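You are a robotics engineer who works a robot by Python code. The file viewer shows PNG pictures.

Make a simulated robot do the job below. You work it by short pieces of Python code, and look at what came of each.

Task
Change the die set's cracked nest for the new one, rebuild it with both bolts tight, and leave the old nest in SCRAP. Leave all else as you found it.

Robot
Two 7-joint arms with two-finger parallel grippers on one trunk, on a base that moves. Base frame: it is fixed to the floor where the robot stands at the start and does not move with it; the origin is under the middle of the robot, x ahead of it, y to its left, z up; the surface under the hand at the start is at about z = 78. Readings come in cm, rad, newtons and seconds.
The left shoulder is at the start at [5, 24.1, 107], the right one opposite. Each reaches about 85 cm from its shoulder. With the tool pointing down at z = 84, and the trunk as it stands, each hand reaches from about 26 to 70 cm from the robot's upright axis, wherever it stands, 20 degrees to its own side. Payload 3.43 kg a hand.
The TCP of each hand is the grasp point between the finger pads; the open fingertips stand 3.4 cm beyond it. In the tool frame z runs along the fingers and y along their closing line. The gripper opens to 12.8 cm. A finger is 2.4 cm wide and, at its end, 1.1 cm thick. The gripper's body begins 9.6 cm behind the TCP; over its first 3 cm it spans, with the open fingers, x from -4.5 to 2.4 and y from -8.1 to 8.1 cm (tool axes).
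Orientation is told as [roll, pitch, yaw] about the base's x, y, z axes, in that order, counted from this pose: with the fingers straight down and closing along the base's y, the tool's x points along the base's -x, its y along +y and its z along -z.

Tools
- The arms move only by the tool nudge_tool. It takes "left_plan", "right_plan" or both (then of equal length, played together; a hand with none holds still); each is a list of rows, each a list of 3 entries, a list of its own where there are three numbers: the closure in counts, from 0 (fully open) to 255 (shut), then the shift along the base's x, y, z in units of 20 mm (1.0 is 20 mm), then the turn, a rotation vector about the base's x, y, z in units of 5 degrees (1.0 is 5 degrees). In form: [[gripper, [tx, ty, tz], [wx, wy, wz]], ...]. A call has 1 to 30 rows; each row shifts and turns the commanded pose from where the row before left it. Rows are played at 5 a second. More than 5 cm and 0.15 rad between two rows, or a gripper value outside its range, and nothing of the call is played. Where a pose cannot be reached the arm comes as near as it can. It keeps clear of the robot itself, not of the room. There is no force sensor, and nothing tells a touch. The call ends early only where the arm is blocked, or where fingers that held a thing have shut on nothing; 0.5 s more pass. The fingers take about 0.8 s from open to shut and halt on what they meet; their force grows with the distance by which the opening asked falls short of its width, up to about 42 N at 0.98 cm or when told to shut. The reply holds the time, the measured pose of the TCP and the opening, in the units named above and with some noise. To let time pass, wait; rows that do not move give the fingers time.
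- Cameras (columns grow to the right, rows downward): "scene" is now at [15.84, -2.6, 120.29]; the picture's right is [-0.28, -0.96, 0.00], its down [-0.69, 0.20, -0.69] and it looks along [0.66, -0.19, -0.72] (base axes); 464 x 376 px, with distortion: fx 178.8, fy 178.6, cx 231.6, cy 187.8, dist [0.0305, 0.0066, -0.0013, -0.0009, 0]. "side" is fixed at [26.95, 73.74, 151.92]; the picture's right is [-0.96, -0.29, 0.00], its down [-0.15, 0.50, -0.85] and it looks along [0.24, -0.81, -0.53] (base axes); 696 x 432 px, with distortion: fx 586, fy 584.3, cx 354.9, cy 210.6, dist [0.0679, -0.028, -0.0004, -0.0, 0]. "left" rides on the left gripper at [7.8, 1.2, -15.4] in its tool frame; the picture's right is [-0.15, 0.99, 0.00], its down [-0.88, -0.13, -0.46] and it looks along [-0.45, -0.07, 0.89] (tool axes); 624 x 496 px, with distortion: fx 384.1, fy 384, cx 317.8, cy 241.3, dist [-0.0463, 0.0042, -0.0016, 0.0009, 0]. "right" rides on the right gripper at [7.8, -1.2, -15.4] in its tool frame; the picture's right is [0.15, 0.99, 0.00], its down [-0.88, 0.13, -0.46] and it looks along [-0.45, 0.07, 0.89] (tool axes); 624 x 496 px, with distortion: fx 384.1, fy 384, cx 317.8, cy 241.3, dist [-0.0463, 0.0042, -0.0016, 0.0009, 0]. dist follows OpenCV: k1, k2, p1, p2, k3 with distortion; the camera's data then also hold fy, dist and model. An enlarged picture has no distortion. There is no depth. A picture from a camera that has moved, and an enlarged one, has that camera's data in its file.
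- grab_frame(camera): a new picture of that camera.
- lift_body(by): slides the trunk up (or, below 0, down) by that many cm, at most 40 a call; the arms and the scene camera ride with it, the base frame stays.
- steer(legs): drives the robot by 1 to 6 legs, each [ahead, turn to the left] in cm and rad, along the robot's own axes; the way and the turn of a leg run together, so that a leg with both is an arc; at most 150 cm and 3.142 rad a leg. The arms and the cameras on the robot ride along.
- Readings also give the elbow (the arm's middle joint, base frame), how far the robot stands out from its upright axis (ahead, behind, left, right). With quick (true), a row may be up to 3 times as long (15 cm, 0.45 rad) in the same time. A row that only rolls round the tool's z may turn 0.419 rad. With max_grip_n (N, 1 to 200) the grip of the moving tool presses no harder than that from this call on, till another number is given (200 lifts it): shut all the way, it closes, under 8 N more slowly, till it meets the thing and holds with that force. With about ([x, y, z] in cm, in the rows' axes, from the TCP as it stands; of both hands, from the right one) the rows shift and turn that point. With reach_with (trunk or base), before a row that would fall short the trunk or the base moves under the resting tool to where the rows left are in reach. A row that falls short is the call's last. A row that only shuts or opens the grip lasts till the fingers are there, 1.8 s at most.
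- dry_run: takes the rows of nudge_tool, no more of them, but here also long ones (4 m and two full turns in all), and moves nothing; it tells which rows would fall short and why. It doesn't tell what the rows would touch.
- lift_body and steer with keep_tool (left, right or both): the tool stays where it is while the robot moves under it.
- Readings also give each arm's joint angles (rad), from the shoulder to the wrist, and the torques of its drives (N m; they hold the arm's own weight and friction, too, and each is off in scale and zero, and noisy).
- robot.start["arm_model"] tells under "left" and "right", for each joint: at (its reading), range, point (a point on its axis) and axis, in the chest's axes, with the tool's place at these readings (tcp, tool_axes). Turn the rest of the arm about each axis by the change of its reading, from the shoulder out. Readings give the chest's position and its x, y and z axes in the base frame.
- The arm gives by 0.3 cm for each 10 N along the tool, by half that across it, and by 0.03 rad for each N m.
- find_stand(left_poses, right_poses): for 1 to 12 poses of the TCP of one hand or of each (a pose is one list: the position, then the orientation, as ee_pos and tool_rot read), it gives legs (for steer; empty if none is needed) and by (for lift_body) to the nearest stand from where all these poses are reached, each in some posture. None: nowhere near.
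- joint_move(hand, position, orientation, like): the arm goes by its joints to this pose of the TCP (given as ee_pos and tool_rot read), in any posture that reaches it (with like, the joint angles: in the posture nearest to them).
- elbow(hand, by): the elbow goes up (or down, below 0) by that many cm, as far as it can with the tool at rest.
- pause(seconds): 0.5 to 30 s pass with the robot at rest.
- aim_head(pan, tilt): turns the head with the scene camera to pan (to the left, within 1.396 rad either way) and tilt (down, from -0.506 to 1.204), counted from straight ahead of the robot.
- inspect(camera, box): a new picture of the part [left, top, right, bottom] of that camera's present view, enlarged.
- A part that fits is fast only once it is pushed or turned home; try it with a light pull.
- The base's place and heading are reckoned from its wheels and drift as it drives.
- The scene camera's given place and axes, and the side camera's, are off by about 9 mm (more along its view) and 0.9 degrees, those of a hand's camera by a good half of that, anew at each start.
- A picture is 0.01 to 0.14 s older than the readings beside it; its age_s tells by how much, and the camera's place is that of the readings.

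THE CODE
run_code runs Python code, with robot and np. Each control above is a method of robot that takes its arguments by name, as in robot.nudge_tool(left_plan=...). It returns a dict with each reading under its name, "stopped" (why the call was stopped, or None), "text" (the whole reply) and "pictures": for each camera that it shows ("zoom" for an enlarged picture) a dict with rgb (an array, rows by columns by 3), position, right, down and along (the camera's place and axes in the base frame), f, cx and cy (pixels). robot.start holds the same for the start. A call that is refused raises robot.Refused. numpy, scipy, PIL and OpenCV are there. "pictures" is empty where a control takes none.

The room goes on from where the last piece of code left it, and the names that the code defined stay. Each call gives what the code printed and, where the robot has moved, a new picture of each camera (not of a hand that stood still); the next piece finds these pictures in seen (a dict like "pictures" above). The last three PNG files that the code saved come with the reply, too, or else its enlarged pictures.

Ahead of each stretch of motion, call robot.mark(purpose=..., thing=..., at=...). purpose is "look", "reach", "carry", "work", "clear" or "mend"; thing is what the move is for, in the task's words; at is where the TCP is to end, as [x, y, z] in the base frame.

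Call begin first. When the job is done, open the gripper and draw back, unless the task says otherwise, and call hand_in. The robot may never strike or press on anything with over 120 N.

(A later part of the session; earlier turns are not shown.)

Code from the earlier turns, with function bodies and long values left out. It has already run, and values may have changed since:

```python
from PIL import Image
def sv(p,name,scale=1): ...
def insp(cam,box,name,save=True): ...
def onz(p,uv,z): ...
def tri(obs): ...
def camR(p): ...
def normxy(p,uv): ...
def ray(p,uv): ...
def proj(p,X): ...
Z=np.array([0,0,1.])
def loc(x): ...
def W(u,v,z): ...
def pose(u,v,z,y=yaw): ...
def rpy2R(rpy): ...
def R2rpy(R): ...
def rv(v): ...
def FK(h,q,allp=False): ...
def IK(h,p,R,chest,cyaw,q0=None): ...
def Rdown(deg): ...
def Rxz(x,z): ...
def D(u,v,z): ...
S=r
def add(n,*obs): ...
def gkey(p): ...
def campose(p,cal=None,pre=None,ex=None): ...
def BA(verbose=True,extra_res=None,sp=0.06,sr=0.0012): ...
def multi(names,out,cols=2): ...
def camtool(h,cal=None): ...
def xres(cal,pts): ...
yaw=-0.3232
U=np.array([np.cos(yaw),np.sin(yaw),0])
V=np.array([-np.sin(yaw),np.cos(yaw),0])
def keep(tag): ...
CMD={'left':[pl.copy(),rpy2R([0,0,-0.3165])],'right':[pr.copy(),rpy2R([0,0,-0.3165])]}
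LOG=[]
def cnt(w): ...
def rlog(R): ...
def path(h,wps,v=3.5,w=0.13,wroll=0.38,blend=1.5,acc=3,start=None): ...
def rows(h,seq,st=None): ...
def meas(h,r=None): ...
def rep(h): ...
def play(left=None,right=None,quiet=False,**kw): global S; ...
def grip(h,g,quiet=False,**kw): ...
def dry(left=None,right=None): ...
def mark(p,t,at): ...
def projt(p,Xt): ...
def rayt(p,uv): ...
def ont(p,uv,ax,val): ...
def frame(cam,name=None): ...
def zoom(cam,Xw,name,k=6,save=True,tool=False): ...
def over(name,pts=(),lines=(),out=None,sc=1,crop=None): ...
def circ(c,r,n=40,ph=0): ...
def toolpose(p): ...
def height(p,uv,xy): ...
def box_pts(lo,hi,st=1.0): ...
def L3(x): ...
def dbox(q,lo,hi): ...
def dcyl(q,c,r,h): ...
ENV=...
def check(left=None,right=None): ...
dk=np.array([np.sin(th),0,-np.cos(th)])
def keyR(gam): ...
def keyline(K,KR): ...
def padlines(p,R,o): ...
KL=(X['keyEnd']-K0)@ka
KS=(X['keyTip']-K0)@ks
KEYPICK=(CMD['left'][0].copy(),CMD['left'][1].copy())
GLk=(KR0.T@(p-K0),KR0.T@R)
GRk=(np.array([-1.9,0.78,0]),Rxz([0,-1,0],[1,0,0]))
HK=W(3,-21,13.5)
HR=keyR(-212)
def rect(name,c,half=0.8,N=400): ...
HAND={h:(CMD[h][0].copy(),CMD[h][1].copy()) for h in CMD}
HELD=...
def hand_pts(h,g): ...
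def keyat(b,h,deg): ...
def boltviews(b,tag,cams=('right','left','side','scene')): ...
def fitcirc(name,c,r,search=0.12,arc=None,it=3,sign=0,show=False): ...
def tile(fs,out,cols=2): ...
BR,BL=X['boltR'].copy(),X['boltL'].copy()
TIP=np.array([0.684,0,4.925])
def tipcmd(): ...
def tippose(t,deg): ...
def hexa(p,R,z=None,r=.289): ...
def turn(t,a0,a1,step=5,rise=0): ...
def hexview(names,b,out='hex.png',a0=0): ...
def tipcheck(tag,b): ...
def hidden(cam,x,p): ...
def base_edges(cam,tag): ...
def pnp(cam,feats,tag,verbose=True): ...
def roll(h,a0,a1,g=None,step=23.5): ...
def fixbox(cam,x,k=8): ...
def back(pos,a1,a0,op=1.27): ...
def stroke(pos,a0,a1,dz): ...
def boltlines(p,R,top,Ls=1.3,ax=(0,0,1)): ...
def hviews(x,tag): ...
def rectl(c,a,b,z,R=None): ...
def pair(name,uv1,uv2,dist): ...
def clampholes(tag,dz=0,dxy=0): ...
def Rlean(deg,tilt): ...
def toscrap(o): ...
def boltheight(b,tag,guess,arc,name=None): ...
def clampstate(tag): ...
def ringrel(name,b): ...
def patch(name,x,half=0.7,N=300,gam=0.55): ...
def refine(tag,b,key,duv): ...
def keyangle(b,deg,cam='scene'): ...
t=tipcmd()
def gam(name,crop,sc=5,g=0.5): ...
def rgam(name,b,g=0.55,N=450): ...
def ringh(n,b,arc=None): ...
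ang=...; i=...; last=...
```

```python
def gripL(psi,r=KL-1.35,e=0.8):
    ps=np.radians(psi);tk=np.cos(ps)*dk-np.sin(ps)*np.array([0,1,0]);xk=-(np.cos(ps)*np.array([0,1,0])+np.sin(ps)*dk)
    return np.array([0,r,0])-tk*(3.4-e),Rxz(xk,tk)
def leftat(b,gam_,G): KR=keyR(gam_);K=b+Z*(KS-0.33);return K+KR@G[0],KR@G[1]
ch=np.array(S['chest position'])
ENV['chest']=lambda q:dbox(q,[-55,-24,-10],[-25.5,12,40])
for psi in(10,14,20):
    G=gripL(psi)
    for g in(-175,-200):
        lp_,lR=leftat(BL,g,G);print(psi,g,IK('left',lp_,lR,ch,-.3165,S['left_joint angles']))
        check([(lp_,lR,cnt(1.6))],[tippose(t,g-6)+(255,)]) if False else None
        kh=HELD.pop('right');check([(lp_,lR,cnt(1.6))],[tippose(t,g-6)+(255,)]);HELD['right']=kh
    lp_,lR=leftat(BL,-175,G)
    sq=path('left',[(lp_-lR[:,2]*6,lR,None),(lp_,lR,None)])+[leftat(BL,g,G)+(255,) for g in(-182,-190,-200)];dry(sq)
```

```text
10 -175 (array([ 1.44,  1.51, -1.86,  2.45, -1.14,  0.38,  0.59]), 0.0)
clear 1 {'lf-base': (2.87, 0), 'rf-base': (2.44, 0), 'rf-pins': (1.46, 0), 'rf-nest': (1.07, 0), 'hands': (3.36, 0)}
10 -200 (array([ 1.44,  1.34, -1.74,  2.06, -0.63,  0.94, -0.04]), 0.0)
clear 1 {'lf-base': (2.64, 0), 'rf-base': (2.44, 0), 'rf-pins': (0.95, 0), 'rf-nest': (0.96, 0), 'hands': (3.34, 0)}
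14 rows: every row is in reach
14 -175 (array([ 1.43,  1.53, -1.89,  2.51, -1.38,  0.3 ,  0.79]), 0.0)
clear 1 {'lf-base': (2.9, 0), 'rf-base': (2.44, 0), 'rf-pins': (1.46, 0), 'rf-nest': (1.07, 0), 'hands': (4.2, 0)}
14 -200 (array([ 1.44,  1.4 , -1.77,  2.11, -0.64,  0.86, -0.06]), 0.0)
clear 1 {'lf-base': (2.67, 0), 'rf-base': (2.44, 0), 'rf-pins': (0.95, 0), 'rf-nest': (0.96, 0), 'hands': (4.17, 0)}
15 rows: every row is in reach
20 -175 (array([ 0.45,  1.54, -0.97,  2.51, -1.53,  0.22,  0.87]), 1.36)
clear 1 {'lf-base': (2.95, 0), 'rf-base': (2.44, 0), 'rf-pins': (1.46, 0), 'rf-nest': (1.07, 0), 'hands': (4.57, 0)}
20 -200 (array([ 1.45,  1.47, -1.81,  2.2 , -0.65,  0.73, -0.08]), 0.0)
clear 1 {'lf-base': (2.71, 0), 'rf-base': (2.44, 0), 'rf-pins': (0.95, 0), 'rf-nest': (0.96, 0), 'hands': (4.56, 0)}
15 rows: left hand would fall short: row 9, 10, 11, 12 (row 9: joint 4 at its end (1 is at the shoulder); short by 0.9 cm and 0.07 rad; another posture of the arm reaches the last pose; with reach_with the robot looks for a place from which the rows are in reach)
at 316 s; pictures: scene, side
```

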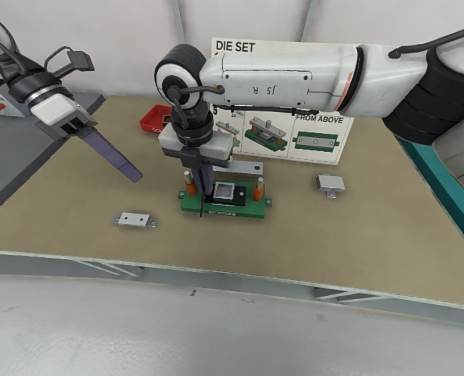

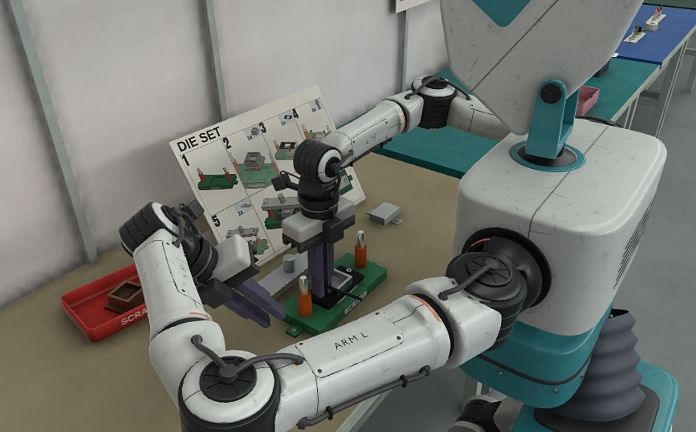

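```python
import inspect as _i
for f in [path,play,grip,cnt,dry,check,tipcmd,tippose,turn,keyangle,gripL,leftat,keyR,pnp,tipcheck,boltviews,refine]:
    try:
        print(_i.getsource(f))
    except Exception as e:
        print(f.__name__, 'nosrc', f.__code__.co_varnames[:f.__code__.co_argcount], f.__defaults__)
print(ang,t,loc(t))
print(S['text'])
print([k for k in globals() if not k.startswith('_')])
```

```text
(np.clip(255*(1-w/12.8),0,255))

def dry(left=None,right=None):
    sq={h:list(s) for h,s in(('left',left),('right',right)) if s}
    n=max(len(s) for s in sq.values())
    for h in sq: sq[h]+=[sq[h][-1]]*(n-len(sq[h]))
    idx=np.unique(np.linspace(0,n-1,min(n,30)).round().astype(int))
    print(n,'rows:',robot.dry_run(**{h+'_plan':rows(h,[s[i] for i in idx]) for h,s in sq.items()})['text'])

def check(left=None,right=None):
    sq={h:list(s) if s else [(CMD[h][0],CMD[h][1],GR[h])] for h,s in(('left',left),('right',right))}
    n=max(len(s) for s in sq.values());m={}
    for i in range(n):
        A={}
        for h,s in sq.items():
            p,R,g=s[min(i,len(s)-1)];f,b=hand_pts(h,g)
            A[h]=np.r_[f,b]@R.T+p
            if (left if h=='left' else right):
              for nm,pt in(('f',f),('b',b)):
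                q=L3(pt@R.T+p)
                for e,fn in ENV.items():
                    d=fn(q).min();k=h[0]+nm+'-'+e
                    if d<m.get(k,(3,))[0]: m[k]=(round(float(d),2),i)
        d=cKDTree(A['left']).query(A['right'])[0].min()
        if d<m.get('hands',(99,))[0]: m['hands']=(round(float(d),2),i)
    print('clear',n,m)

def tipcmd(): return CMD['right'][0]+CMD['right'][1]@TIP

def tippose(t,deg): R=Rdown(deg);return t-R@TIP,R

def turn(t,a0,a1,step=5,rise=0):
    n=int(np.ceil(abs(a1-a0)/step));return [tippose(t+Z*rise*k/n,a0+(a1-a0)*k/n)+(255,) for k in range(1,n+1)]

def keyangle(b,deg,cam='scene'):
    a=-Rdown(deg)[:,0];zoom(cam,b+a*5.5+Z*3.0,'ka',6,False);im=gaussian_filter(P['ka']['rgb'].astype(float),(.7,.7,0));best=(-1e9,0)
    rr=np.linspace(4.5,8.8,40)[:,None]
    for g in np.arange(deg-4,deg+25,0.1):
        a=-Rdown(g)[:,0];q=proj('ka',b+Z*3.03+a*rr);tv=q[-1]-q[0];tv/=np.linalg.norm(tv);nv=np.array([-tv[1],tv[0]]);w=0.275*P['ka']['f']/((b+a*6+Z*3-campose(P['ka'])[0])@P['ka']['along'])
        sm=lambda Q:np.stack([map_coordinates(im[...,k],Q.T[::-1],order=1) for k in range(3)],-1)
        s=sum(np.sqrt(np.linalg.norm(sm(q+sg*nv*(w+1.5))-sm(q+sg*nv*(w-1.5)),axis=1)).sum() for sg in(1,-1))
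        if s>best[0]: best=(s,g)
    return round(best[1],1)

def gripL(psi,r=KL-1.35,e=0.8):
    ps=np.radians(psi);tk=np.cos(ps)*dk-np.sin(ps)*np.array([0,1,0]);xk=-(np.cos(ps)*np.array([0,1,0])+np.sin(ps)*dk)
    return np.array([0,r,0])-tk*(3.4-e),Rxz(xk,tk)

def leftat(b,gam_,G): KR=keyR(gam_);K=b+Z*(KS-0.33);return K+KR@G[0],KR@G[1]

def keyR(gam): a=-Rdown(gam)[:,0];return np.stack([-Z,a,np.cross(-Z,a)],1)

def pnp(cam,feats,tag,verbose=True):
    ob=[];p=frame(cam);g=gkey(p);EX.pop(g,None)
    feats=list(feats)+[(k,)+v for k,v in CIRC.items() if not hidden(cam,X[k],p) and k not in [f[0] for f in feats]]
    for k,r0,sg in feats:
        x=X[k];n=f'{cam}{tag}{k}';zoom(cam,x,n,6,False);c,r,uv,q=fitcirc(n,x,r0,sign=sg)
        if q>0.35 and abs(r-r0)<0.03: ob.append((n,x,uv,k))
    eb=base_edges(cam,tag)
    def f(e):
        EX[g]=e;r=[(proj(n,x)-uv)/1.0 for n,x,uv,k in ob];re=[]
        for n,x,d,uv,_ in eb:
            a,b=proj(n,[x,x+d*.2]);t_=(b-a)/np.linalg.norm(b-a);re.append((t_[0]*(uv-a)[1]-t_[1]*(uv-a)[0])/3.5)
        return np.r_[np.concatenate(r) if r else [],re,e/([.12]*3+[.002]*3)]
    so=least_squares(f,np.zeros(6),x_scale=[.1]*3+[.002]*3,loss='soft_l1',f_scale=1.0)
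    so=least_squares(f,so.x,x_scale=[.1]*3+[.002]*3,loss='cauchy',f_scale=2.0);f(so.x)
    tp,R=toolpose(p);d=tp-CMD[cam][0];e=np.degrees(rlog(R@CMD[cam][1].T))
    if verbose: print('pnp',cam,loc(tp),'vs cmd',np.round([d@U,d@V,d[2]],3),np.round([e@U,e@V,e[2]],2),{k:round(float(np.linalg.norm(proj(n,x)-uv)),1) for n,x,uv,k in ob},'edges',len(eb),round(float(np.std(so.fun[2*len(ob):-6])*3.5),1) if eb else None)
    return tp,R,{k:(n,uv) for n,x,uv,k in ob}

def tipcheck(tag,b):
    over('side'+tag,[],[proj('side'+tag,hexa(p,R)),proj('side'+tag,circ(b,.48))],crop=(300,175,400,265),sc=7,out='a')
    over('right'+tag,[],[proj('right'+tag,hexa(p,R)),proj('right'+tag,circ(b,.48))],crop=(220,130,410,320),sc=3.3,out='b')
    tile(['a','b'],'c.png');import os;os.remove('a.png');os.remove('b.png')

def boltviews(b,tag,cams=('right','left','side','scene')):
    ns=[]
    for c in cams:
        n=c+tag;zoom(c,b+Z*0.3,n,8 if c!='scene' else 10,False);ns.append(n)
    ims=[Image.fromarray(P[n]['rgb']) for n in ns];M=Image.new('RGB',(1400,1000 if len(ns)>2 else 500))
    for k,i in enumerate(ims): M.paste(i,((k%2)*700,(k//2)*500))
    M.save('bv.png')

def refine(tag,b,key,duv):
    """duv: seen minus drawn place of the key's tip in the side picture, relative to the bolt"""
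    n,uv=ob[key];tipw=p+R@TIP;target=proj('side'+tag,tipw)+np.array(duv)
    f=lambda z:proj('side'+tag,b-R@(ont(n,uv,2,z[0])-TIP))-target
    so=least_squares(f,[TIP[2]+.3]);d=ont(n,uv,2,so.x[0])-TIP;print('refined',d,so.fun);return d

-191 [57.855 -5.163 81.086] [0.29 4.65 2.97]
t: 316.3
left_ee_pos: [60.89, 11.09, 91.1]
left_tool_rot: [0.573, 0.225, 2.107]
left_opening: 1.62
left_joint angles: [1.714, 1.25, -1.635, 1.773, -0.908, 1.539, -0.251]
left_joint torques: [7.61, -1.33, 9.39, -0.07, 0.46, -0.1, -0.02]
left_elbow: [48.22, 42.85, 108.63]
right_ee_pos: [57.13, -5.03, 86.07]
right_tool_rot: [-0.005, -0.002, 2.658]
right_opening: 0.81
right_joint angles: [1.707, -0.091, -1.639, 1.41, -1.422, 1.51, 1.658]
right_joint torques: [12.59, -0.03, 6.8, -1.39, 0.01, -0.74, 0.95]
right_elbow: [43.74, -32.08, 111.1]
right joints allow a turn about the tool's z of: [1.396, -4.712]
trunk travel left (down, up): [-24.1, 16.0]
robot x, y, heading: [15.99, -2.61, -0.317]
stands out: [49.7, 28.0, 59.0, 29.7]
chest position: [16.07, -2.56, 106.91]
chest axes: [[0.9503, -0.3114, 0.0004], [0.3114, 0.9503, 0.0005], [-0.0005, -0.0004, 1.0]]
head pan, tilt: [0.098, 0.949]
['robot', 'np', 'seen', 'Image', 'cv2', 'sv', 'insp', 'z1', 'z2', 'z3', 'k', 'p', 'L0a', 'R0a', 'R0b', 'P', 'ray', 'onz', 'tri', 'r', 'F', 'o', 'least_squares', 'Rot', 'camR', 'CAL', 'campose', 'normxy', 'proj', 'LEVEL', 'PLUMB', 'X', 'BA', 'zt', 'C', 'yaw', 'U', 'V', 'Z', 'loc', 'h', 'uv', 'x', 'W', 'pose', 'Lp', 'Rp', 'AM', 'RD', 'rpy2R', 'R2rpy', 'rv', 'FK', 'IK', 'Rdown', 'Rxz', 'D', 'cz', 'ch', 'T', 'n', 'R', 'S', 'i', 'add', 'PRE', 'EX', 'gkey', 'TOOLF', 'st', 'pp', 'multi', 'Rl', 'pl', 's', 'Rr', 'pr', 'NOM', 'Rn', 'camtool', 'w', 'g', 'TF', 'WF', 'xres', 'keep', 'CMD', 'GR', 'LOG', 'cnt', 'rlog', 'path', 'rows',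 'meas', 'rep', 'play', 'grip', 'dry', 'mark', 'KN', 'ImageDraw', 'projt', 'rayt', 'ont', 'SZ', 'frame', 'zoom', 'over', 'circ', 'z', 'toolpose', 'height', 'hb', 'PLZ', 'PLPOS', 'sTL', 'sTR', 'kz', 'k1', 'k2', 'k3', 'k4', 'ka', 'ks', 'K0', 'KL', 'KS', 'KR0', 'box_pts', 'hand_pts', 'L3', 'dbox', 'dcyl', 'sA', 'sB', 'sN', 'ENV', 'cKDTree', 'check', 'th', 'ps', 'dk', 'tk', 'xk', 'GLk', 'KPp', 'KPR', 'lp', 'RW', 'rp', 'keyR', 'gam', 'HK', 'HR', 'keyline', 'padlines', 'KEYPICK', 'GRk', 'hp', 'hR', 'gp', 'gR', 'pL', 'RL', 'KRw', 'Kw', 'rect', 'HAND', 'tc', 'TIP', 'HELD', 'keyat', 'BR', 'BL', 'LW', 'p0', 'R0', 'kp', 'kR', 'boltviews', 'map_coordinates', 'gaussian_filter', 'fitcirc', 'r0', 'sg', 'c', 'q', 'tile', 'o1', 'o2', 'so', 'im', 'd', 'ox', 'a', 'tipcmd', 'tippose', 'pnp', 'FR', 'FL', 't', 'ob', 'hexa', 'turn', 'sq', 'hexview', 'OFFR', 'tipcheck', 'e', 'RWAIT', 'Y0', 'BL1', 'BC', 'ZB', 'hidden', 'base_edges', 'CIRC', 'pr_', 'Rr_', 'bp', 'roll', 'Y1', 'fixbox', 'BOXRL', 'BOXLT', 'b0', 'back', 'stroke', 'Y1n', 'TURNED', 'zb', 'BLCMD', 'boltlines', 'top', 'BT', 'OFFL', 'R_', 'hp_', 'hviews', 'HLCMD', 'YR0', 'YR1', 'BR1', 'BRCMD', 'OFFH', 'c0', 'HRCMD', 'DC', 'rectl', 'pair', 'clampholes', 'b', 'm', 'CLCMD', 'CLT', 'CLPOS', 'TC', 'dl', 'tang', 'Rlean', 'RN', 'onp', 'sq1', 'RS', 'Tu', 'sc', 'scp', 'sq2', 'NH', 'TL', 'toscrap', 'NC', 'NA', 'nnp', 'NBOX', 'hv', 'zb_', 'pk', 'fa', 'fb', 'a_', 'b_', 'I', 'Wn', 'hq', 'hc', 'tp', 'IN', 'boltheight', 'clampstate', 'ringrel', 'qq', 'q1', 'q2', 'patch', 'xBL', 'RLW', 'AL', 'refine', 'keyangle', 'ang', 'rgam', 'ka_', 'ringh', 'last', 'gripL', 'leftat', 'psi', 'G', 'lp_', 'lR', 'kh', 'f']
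at 316 s; pictures: none, as the robot has not moved
```

```python
print(dk,GLk,HAND,KEYPICK,HK,HR,GRk)
boltviews(BL,'n0')
```

```text
[ 0.5    0.    -0.866] (array([-1.36 ,  8.499,  2.28 ]), array([[-0.172, -0.866,  0.47 ],
       [-0.939,  0.   , -0.344],
       [ 0.298, -0.5  , -0.813]])) {'left': (array([ 48.636, -22.341,  92.98 ]), array([[ 0.827, -0.386, -0.409],
       [-0.535, -0.318, -0.783],
       [ 0.172,  0.866, -0.47 ]])), 'right': (array([ 52.117, -29.759,  93.6  ]), array([[ 0.636, -0.772,  0.   ],
       [-0.772, -0.636,  0.   ],
       [ 0.   ,  0.   , -1.   ]]))} (array([ 53.399, -33.749,  82.337]), array([[-0.465, -0.82 ,  0.334],
       [-0.834,  0.28 , -0.475],
       [ 0.296, -0.5  , -0.814]])) [ 52.28  -30.351  91.62 ] [[-0.    -0.636  0.772]
 [-0.     0.772  0.636]
 [-1.    -0.    -0.   ]] (array([-1.9 ,  0.78,  0.  ]), array([[ 0.,  0.,  1.],
       [-1.,  0.,  0.],
       [ 0., -1.,  0.]]))
at 316 s; pictures: bv.png
```

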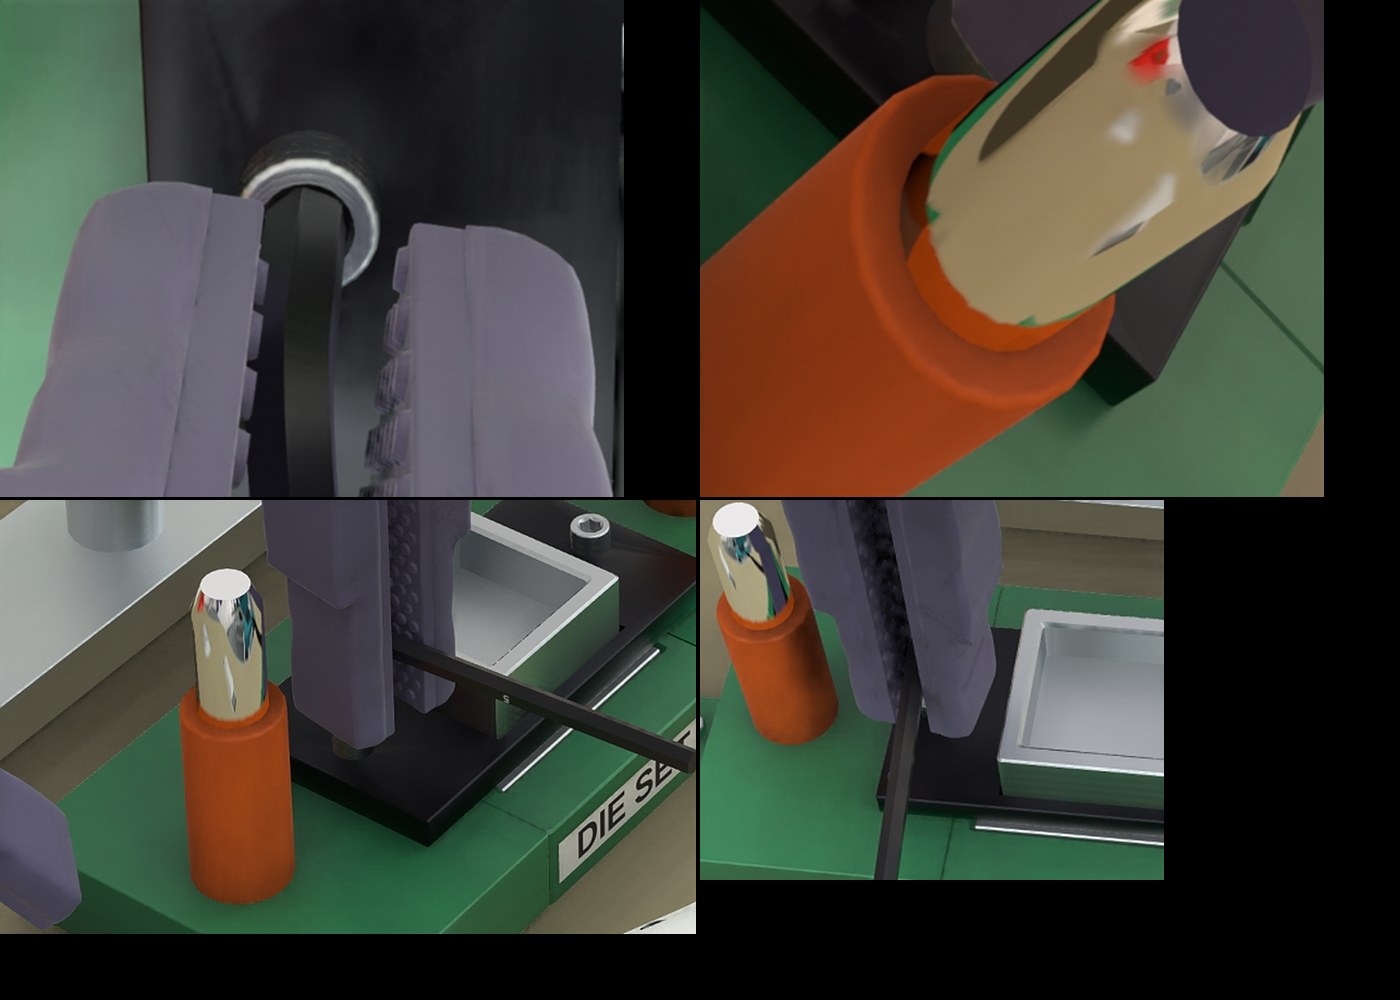

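```python
frame('scene','s0');frame('side','s1');over('s0',sc=2);over('s1',sc=1.6)
zoom('side',W(24,0,0),'sheet',3)
```

```text
at 316 s; pictures: s0.png, s1.png, sheet.png
```

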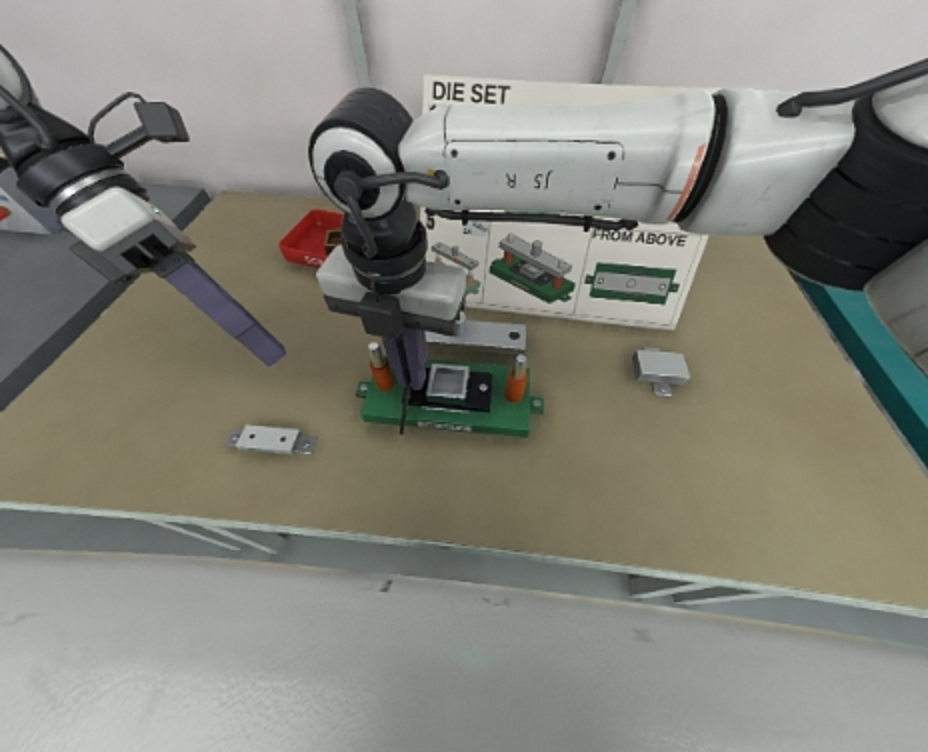

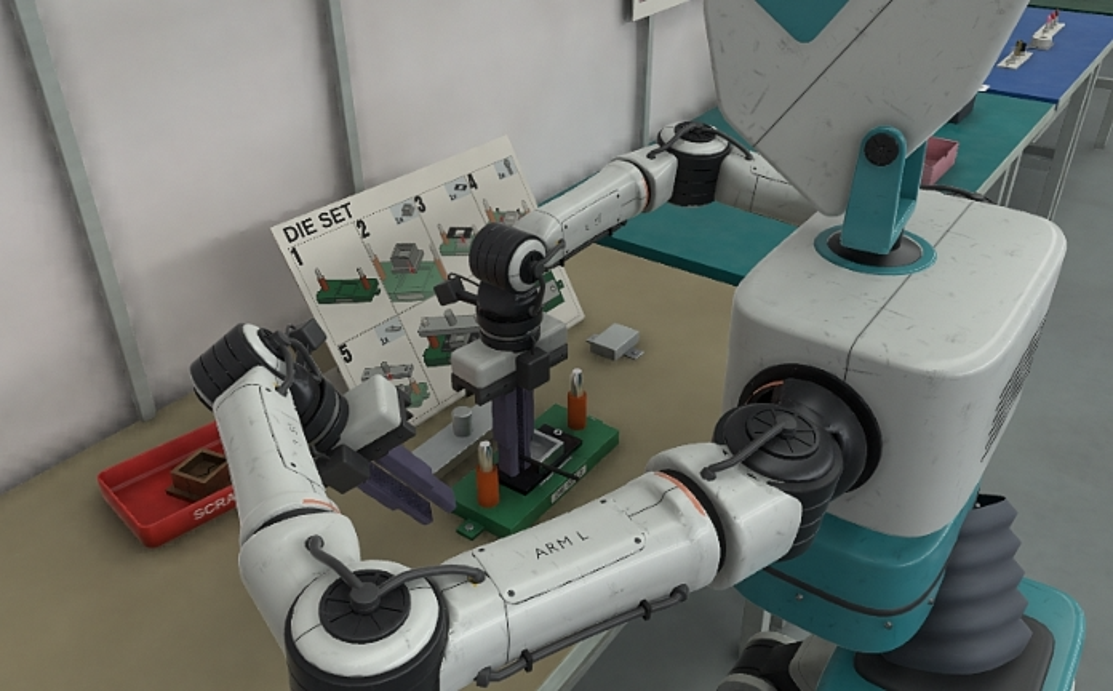

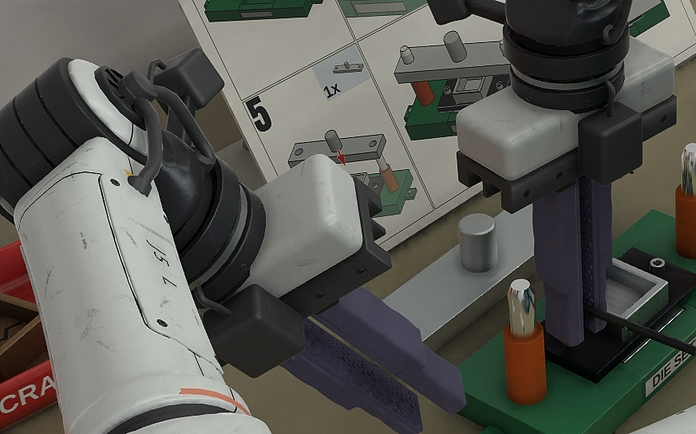

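```python
for i,(c_,s_) in enumerate(LOG):
    q_=loc(np.array(s_['right_ee_pos']))
    if abs(q_[0])<2 and abs(abs(q_[1])-4.7)<1.5 and q_[2]<9:
        print(i,round(s_['t'],1),q_,round(np.degrees(s_['right_tool_rot'][2]-yaw),1),s_['right_opening'],s_['right_joint torques'][6])
G=gripL(12)
gp,gR=leftat(BL,-175.6,G);print(loc(gp),[np.round([x@U,x@V,x[2]],2) for x in gR.T])
sqL=path('left',[(gp-gR[:,2]*7+D(-1,0,0),gR,cnt(2.0)),(gp-gR[:,2]*2.2,gR,cnt(2.0),2)])
check(left=sqL);dry(left=sqL)
```

```text
13 31.3 [-0.38 -4.2   8.28] 119.8 0.43 0.02
14 32.8 [-0.29 -4.08  7.84] 119.7 0.43 -0.07
15 33.8 [-0.31 -4.25  7.72] 132.0 0.43 -0.1
16 34.8 [-0.47 -4.37  7.83] 147.6 0.43 -0.1
17 37.3 [-0.54 -5.16  7.78] -138.2 0.43 -0.08
19 40.9 [-0.55  4.68  8.39] 180.2 0.43 -0.04
20 42.3 [-0.53  4.65  7.84] 180.2 0.43 -0.02
21 43.2 [-0.63  4.58  7.86] 186.6 0.43 -0.08
22 45.9 [0.09 3.92 7.84] -84.2 0.43 -0.06
109 305.1 [-0.16  3.86  8.55] -97.8 0.43 0.02
110 306.9 [0.03 4.1  7.82] -97.9 0.43 0.02
111 307.6 [-0.02  3.91  7.9 ] -105.6 0.43 0.14
112 308.4 [-0.13  4.06  7.89] -113.5 0.43 0.24
113 309.2 [-0.2   4.09  7.89] -119.3 0.44 0.37
114 309.8 [-0.35  4.16  7.87] -125.2 0.43 0.32
115 310.4 [-0.41  4.19  7.87] -129.9 0.44 0.39
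116 311.0 [-0.44  4.38  7.84] -136.9 0.44 0.46
117 311.9 [-0.5   4.38  7.96] -144.1 0.45 0.56
118 312.7 [-0.53  4.31  7.9 ] -150.7 0.45 0.64
119 313.3 [-0.39  4.55  7.86] -158.6 0.46 0.69
120 314.0 [-0.48  4.45  7.84] 193.8 0.48 0.76
121 314.8 [-0.48  4.64  7.94] 185.9 0.53 0.89
122 315.5 [-0.47  4.57  7.95] 178.0 0.6 0.94
123 316.3 [-0.44  4.55  7.95] 170.8 0.81 0.95
[-8.42  6.23  7.75] [array([0.96, 0.25, 0.1 ]), array([ 0.04, -0.5 ,  0.87]), array([ 0.27, -0.83, -0.49])]
clear 12 {'hands': (0.08, 11)}
12 rows: every row is in reach
at 316 s; pictures: scene, side
```

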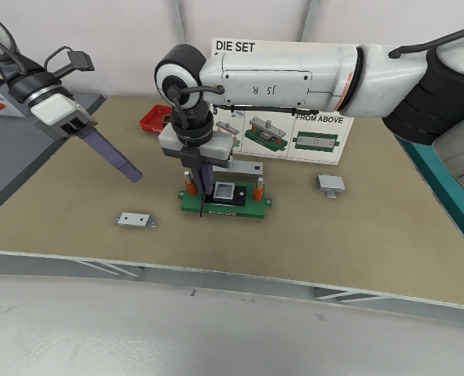

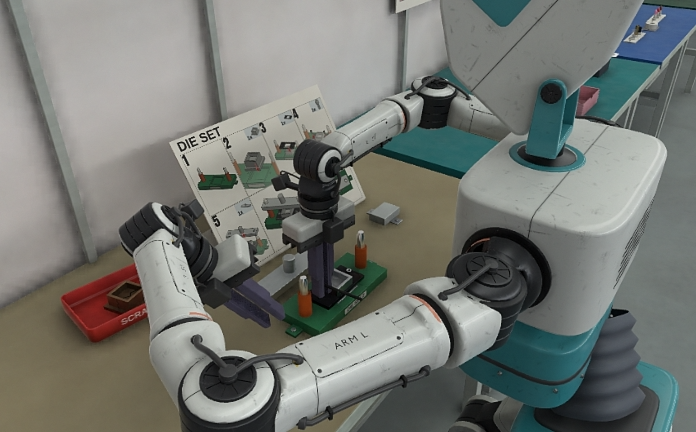

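```python
KEYPTS=HELD.pop('right')
sqL=path('left',[(gp-gR[:,2]*7+D(-1,0,0),gR,cnt(1.8)),(gp-gR[:,2]*2.0,gR,cnt(1.8),2)])
sqR=turn(t,-191,-181,3.5)
check(left=sqL,right=sqR)
mark('reach','hex key',gp)
play(left=sqL,right=sqR);ang=-181
ga=keyangle(BL,-181);print(ga)
K=BL+Z*(KS-.33);KR=keyR(ga)
for c_ in('left','side','scene'):
    zoom(c_,K+KR@[0,7,0],c_+'k',{'left':2,'side':5,'scene':5}[c_],False)
    over(c_+'k',[],[proj(c_+'k',keyline(K,KR))]+[proj(c_+'k',l) for l in padlines(*CMD['left'],S['left_opening'])])
```

```text
clear 12 {'rf-base': (2.44, 0), 'rf-pins': (1.42, 0), 'rf-nest': (1.02, 0), 'hands': (3.89, 4)}
left t 319.1 loc [-8.76  7.99  8.81] err [0.21 0.1  0.08] rot [ 0.02  0.07 -0.3 ] open 1.62 q [1.459, 1.606, -1.852, 2.471, -1.047, 0.428, 0.482] tau [3.07, 0.41, 6.57, 1.7, 0.18, -0.55, 0.0]
right t 319.1 loc [-0.47  4.73  7.94] err [-0.07  0.06  0.05] rot [ 0.4  -0.29  1.32] open 0.5 q [1.702, -0.089, -1.632, 1.415, -1.433, 1.511, 1.497] tau [11.63, 0.51, 6.2, -1.02, 0.52, 0.1, 0.67]
-175.5
at 319 s; pictures: scene, right, left, side, leftk.png, sidek.png, scenek.png
```

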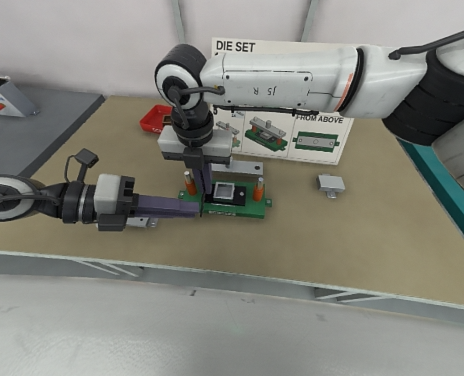

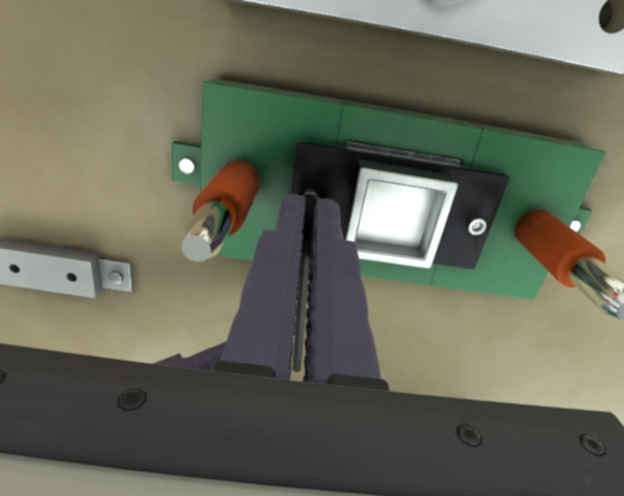

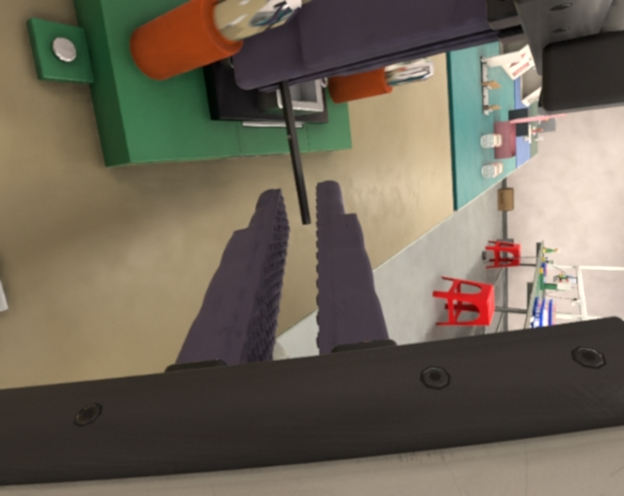

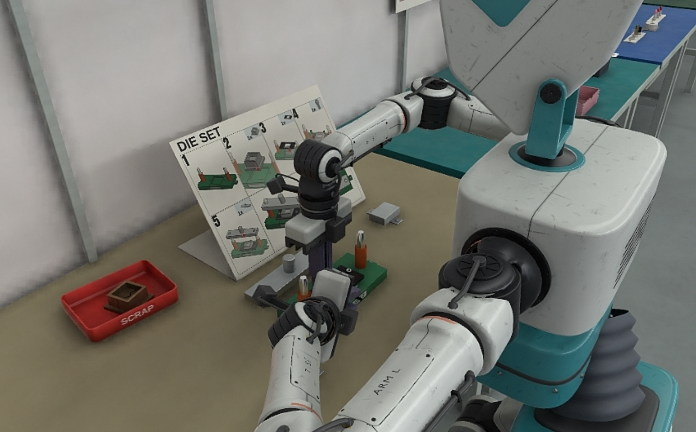

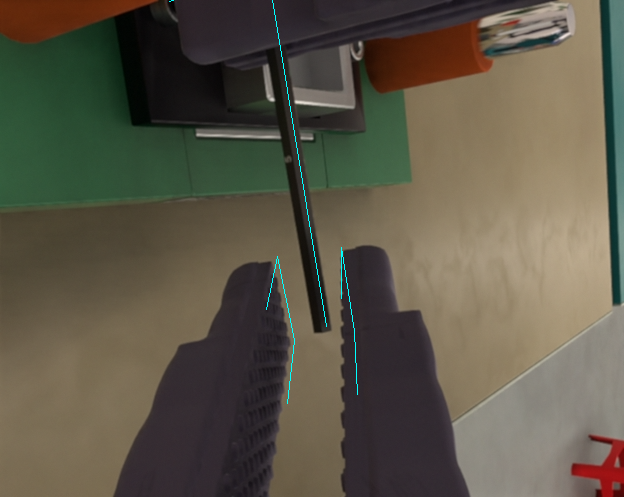

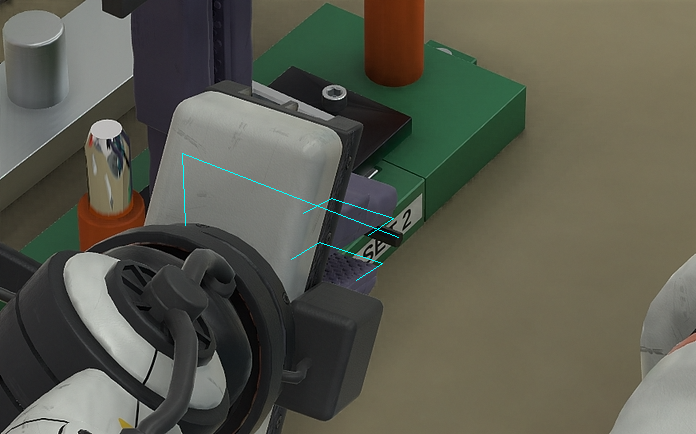

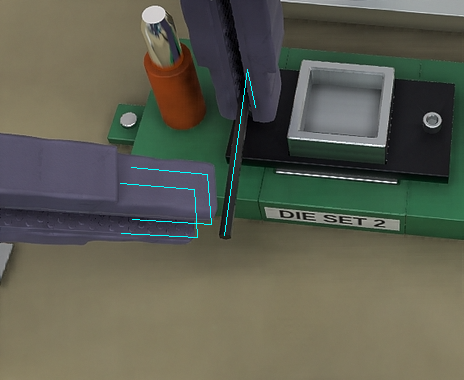

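```python
OL=D(-0.12,-0.03,-0.1)
mark('reach','hex key',gp+OL)
sqL=path('left',[(gp+OL,gR,cnt(1.6),1.2)],blend=1)+[(gp+OL,gR,255)]
play(left=sqL)
def both(b,t,g0,g1,G,OL,lead=5.5,step=3):
    n=int(np.ceil(abs(g1-g0)/step));gs=np.linspace(g0,g1,n+1)[1:]
    return [(leftat(b,g,G)[0]+OL,leftat(b,g,G)[1],255) for g in gs],[tippose(t,g-lead)+(255,) for g in gs]
sl,sr=both(BL,t,-175.5,-200,G,OL);check(sl,sr);dry(sl,sr)
sl,sr=both(BL,t,-175.5,-188,G,OL)
mark('work','left bolt',sr[-1][0])
play(sl,sr);ang=-193.5
print(keyangle(BL,ang))
zoom('left',BL+Z*3,'lk',2);zoom('scene',BL+Z*3-U*4,'sk',5);zoom('right',BL,'rk',5)
```

```text
left t 320.7 loc [-8.42  6.38  7.78] err [0.12 0.18 0.13] rot [ 0.08  0.09 -0.17] open 0.38 q [1.431, 1.522, -1.868, 2.466, -1.187, 0.354, 0.611] tau [4.24, 0.22, 7.12, 1.79, 0.14, -0.54, -0.1]
clear 9 {'rf-base': (2.44, 0), 'rf-pins': (0.96, 8), 'rf-nest': (0.96, 7), 'hands': (3.81, 8)}
9 rows: every row is in reach
left t 322.1 loc [-7.91  8.08  7.78] err [0.1  0.09 0.13] rot [-0.48  0.22  0.13] open 0.38 q [1.417, 1.475, -1.792, 2.278, -0.747, 0.63, 0.126] tau [3.96, 1.11, 6.94, 0.68, 0.03, 0.13, -0.11]
right t 322.1 loc [-0.27  4.76  7.88] err [ 0.11 -0.06 -0.01] rot [ 0.37 -0.2   1.39] open 0.51 q [1.709, -0.096, -1.641, 1.407, -1.424, 1.508, 1.71] tau [12.07, 0.42, 5.99, -0.84, 0.71, 0.1, 0.8]
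-177.7
at 322 s; pictures: scene, right, left, side, lk.png, sk.png, rk.png
```

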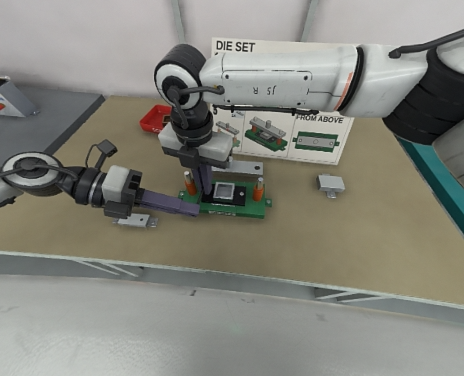

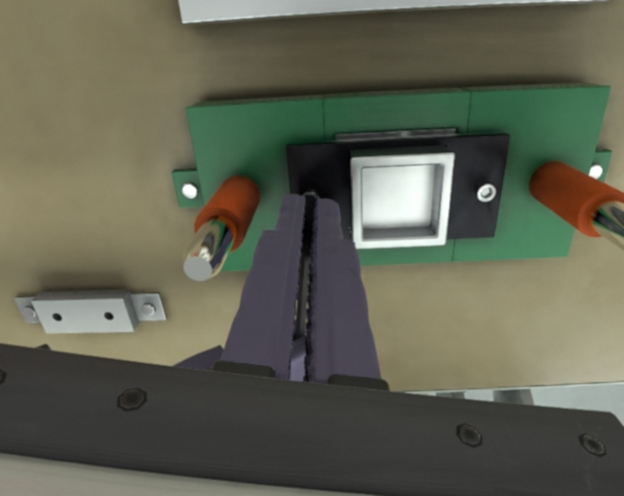

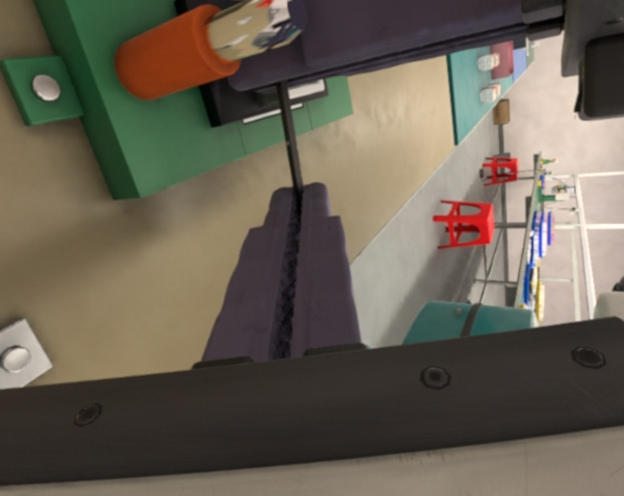

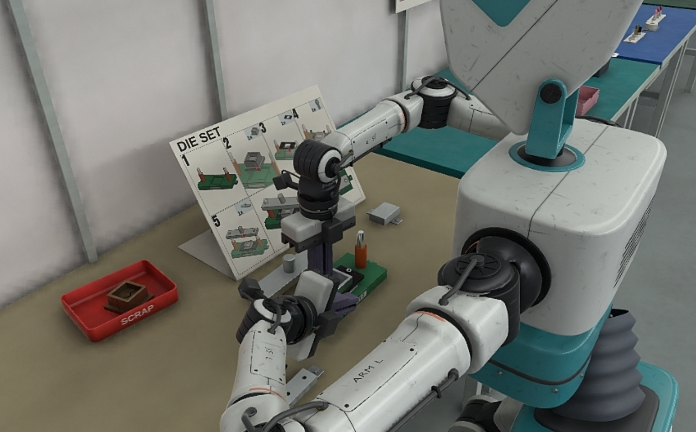

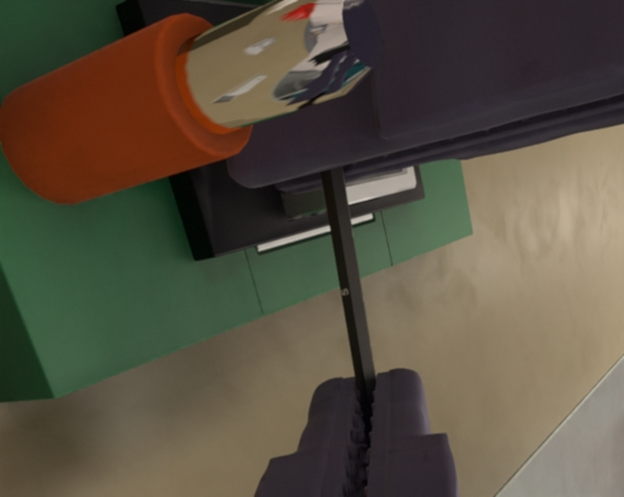

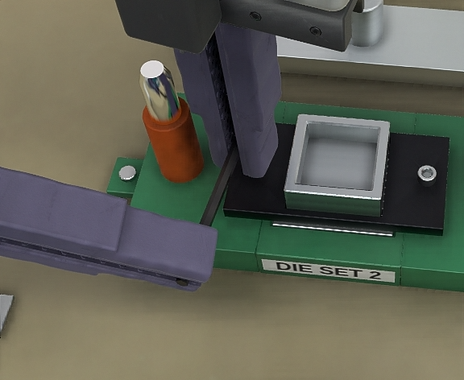

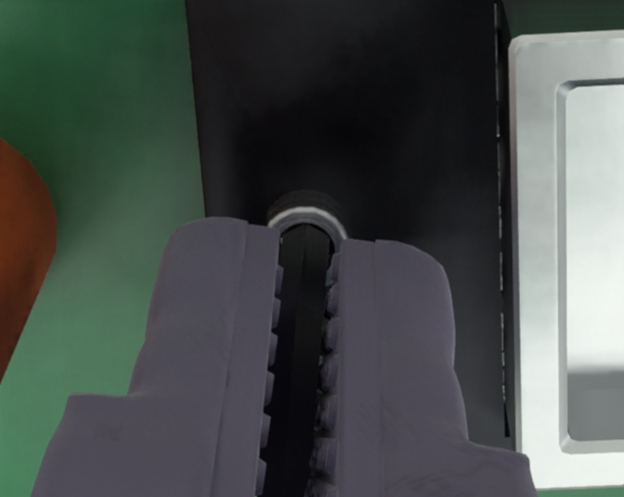

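```python
sl,sr=both(BL,t,-188,-200.5,G,OL)
mark('work','left bolt',sr[-1][0])
play(sl,sr);ang=-206
K=BL+Z*(KS-.33)
zoom('left',BL+Z*3,'lk',2,False);zoom('scene',BL+Z*3-U*4,'sk',6,False);zoom('right',BL,'rk',5)
for n_ in('lk','sk'): over(n_,[],[proj(n_,keyline(K,keyR(g_))) for g_ in(-200,)],sc=1.5)
```

```text
left t 323.4 loc [-7.03  9.73  7.67] err [0.07 0.09 0.02] rot [-0.08  0.31  0.24] open 0.38 q [1.421, 1.367, -1.738, 2.075, -0.628, 0.913, -0.056] tau [6.45, 1.09, 8.59, 0.49, 0.22, 0.25, -0.22]
right t 323.4 loc [-0.42  4.87  7.9 ] err [-0.1  -0.08  0.01] rot [ 0.42 -0.32  1.74] open 0.51 q [1.716, -0.099, -1.648, 1.401, -1.417, 1.499, 1.923] tau [11.08, 0.34, 6.84, -0.85, 0.47, -0.48, 0.81]
at 323 s; pictures: scene, right, left, side, rk.png, lk.png, sk.png
```

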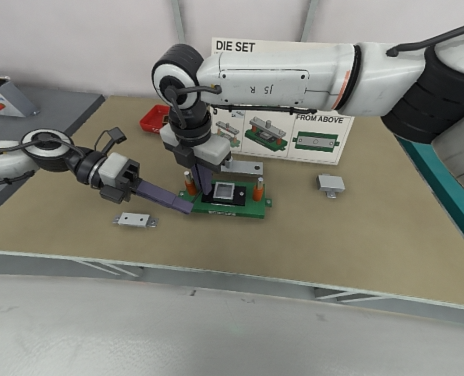

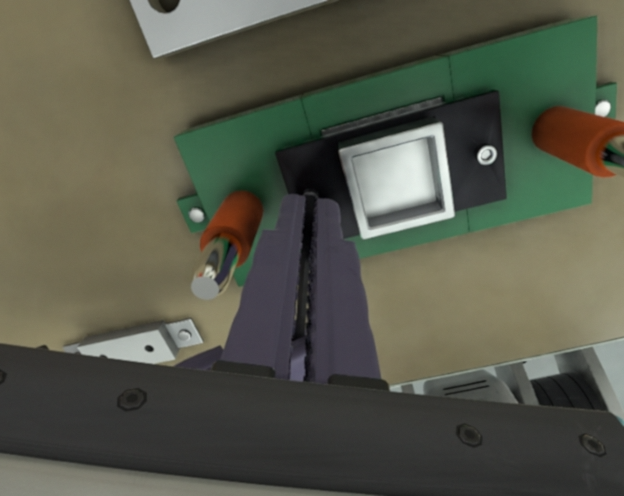

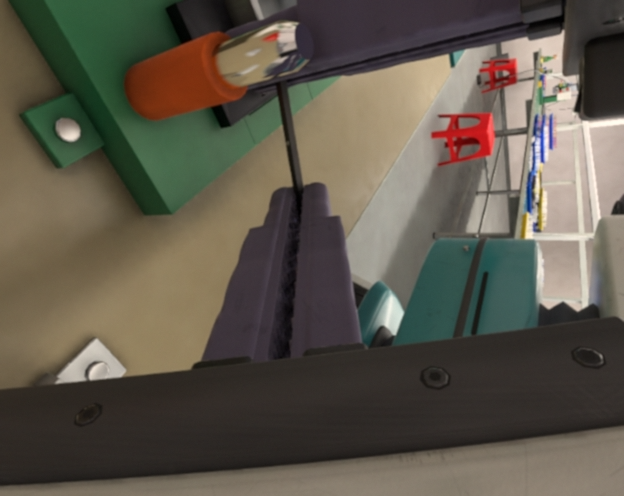

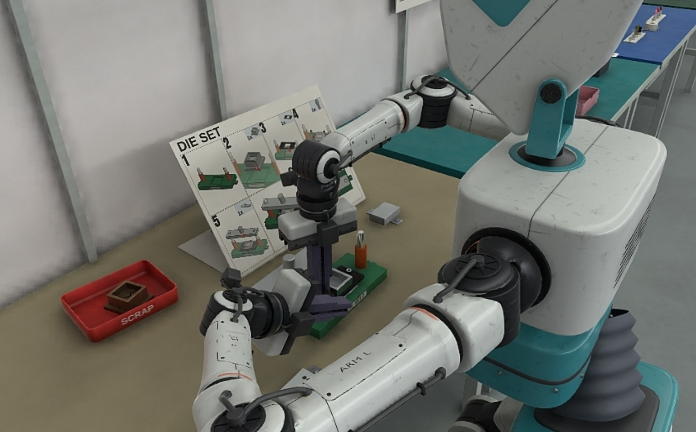

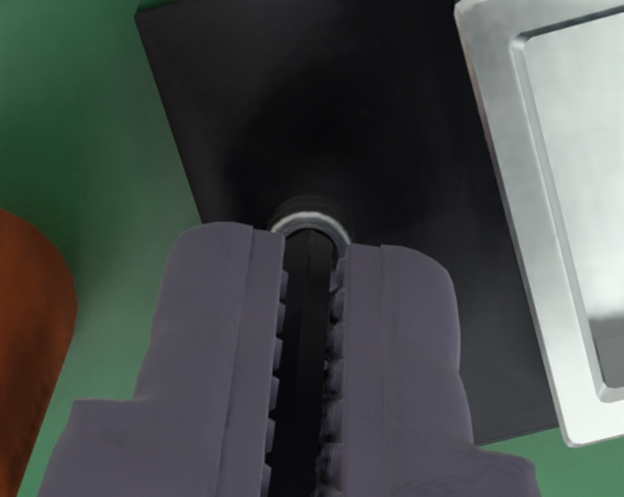

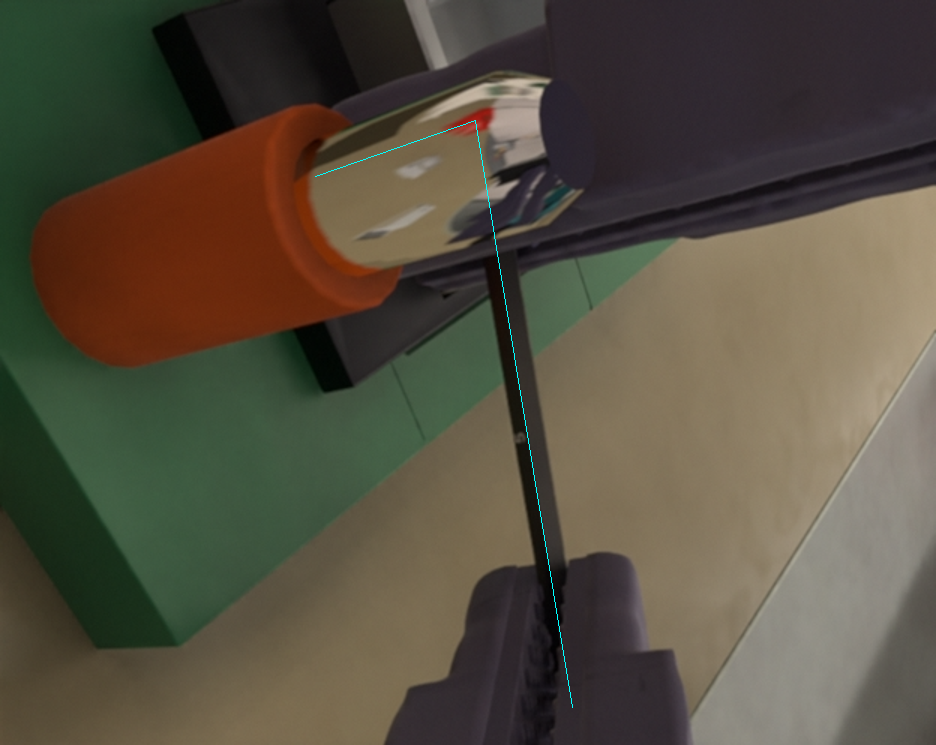

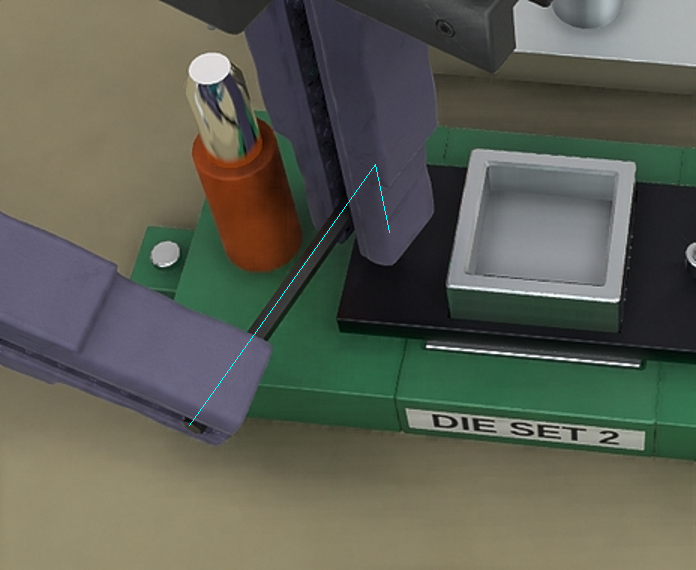

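```python
lp_,lR_=CMD['left']
mark('clear','hex key',lp_-lR_[:,2]*3.5)
sl=[(lp_,lR_,cnt(1.6))]*3;sl+=path('left',[(lp_-lR_[:,2]*3.5,lR_,cnt(1.6),1.5)],start=sl[-1])
sr=turn(t,-206,-196.5,4.8);sr+=[sr[-1]]*2
sr+=[tippose(t+Z*z_,-196.5)+(255,) for z_ in(0.25,0.8,1.7)]
print(len(sl),len(sr))
tR=BR+Z*0.47+D(0.15,0,-0.08)
sr2=[]
for f_,z_ in zip([0.04,.17,.33,.5,.67,.83,.95,1,1,1],[2.4,2.6,2.6,2.6,2.6,2.6,2.3,1.7,1.15,None]):
    q_=t+(tR-t)*f_;q_[2]=t[2]+z_ if z_ else tR[2]
    sr2.append(q_)
aa=np.interp(np.arange(10),[-1,0,7,8,9],[-196.5,-191,-125,-120,-118])
print(np.diff(aa))
sr2=[tippose(q_,a_)+(255,) for q_,a_ in zip(sr2,aa)]
sr2=path('right',[s_+(3.5,) for s_ in sr2],start=sr[-1],w=0.14,blend=1)
HELD['right']=KEYPTS
check(sl,sr+sr2);dry(sl,sr+sr2)
print([tuple(loc(a+b@TIP)) for a,b,c in sr+sr2])
zoom('right',W(0.04,-8.79,6.95),'sp',4,False);over('sp',[],[proj('sp',circ(W(0.04,-8.79,6.95),1.2)),proj('sp',circ(W(0.04,-8.79,2.1),1.2))])
zoom('scene',W(0.04,-8.79,6.95),'sp2',8,False);over('sp2',[],[proj('sp2',circ(W(0.04,-8.79,6.95),1.2)),proj('sp2',circ(BR,.48))],sc=1.5)
zoom('side',W(0.04,-7.79,5.95),'sp3',8,False);over('sp3',[],[proj('sp3',circ(W(0.04,-8.79,6.95),1.2)),proj('sp3',circ(BR,.48))],sc=1.2)
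```

```text
7 7
[9.429 9.429 9.429 9.429 9.429 9.429 9.429 5.    2.   ]
clear 19 {'lf-base': (2.59, 0), 'rf-table': (2.79, 0), 'rf-base': (0.74, 0), 'rf-pins': (0.27, 18), 'rf-nest': (0.96, 0), 'hands': (0.14, 0)}
19 rows: every row is in reach
[(np.float64(0.29), np.float64(4.65), np.float64(2.97)), (np.float64(0.29), np.float64(4.65), np.float64(2.97)), (np.float64(0.29), np.float64(4.65), np.float64(2.97)), (np.float64(0.29), np.float64(4.65), np.float64(2.97)), (np.float64(0.29), np.float64(4.65), np.float64(3.22)), (np.float64(0.29), np.float64(4.65), np.float64(3.77)), (np.float64(0.29), np.float64(4.65), np.float64(4.67)), (np.float64(0.28), np.float64(4.4), np.float64(5.07)), (np.float64(0.28), np.float64(3.6), np.float64(5.48)), (np.float64(0.27), np.float64(2.55), np.float64(5.56)), (np.float64(0.26), np.float64(1.37), np.float64(5.57)), (np.float64(0.24), np.float64(0.13), np.float64(5.57)), (np.float64(0.23), np.float64(-1.12), np.float64(5.57)), (np.float64(0.22), np.float64(-2.32), np.float64(5.57)), (np.float64(0.21), np.float64(-3.38), np.float64(5.48)), (np.float64(0.2), np.float64(-4.18), np.float64(5.21)), (np.float64(0.2), np.float64(-4.6), np.float64(4.76)), (np.float64(0.2), np.float64(-4.71), np.float64(4.11)), (np.float64(0.2), np.float64(-4.71), np.float64(3.83))]
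at 323 s; pictures: scene, side, sp.png, sp2.png, sp3.png
```

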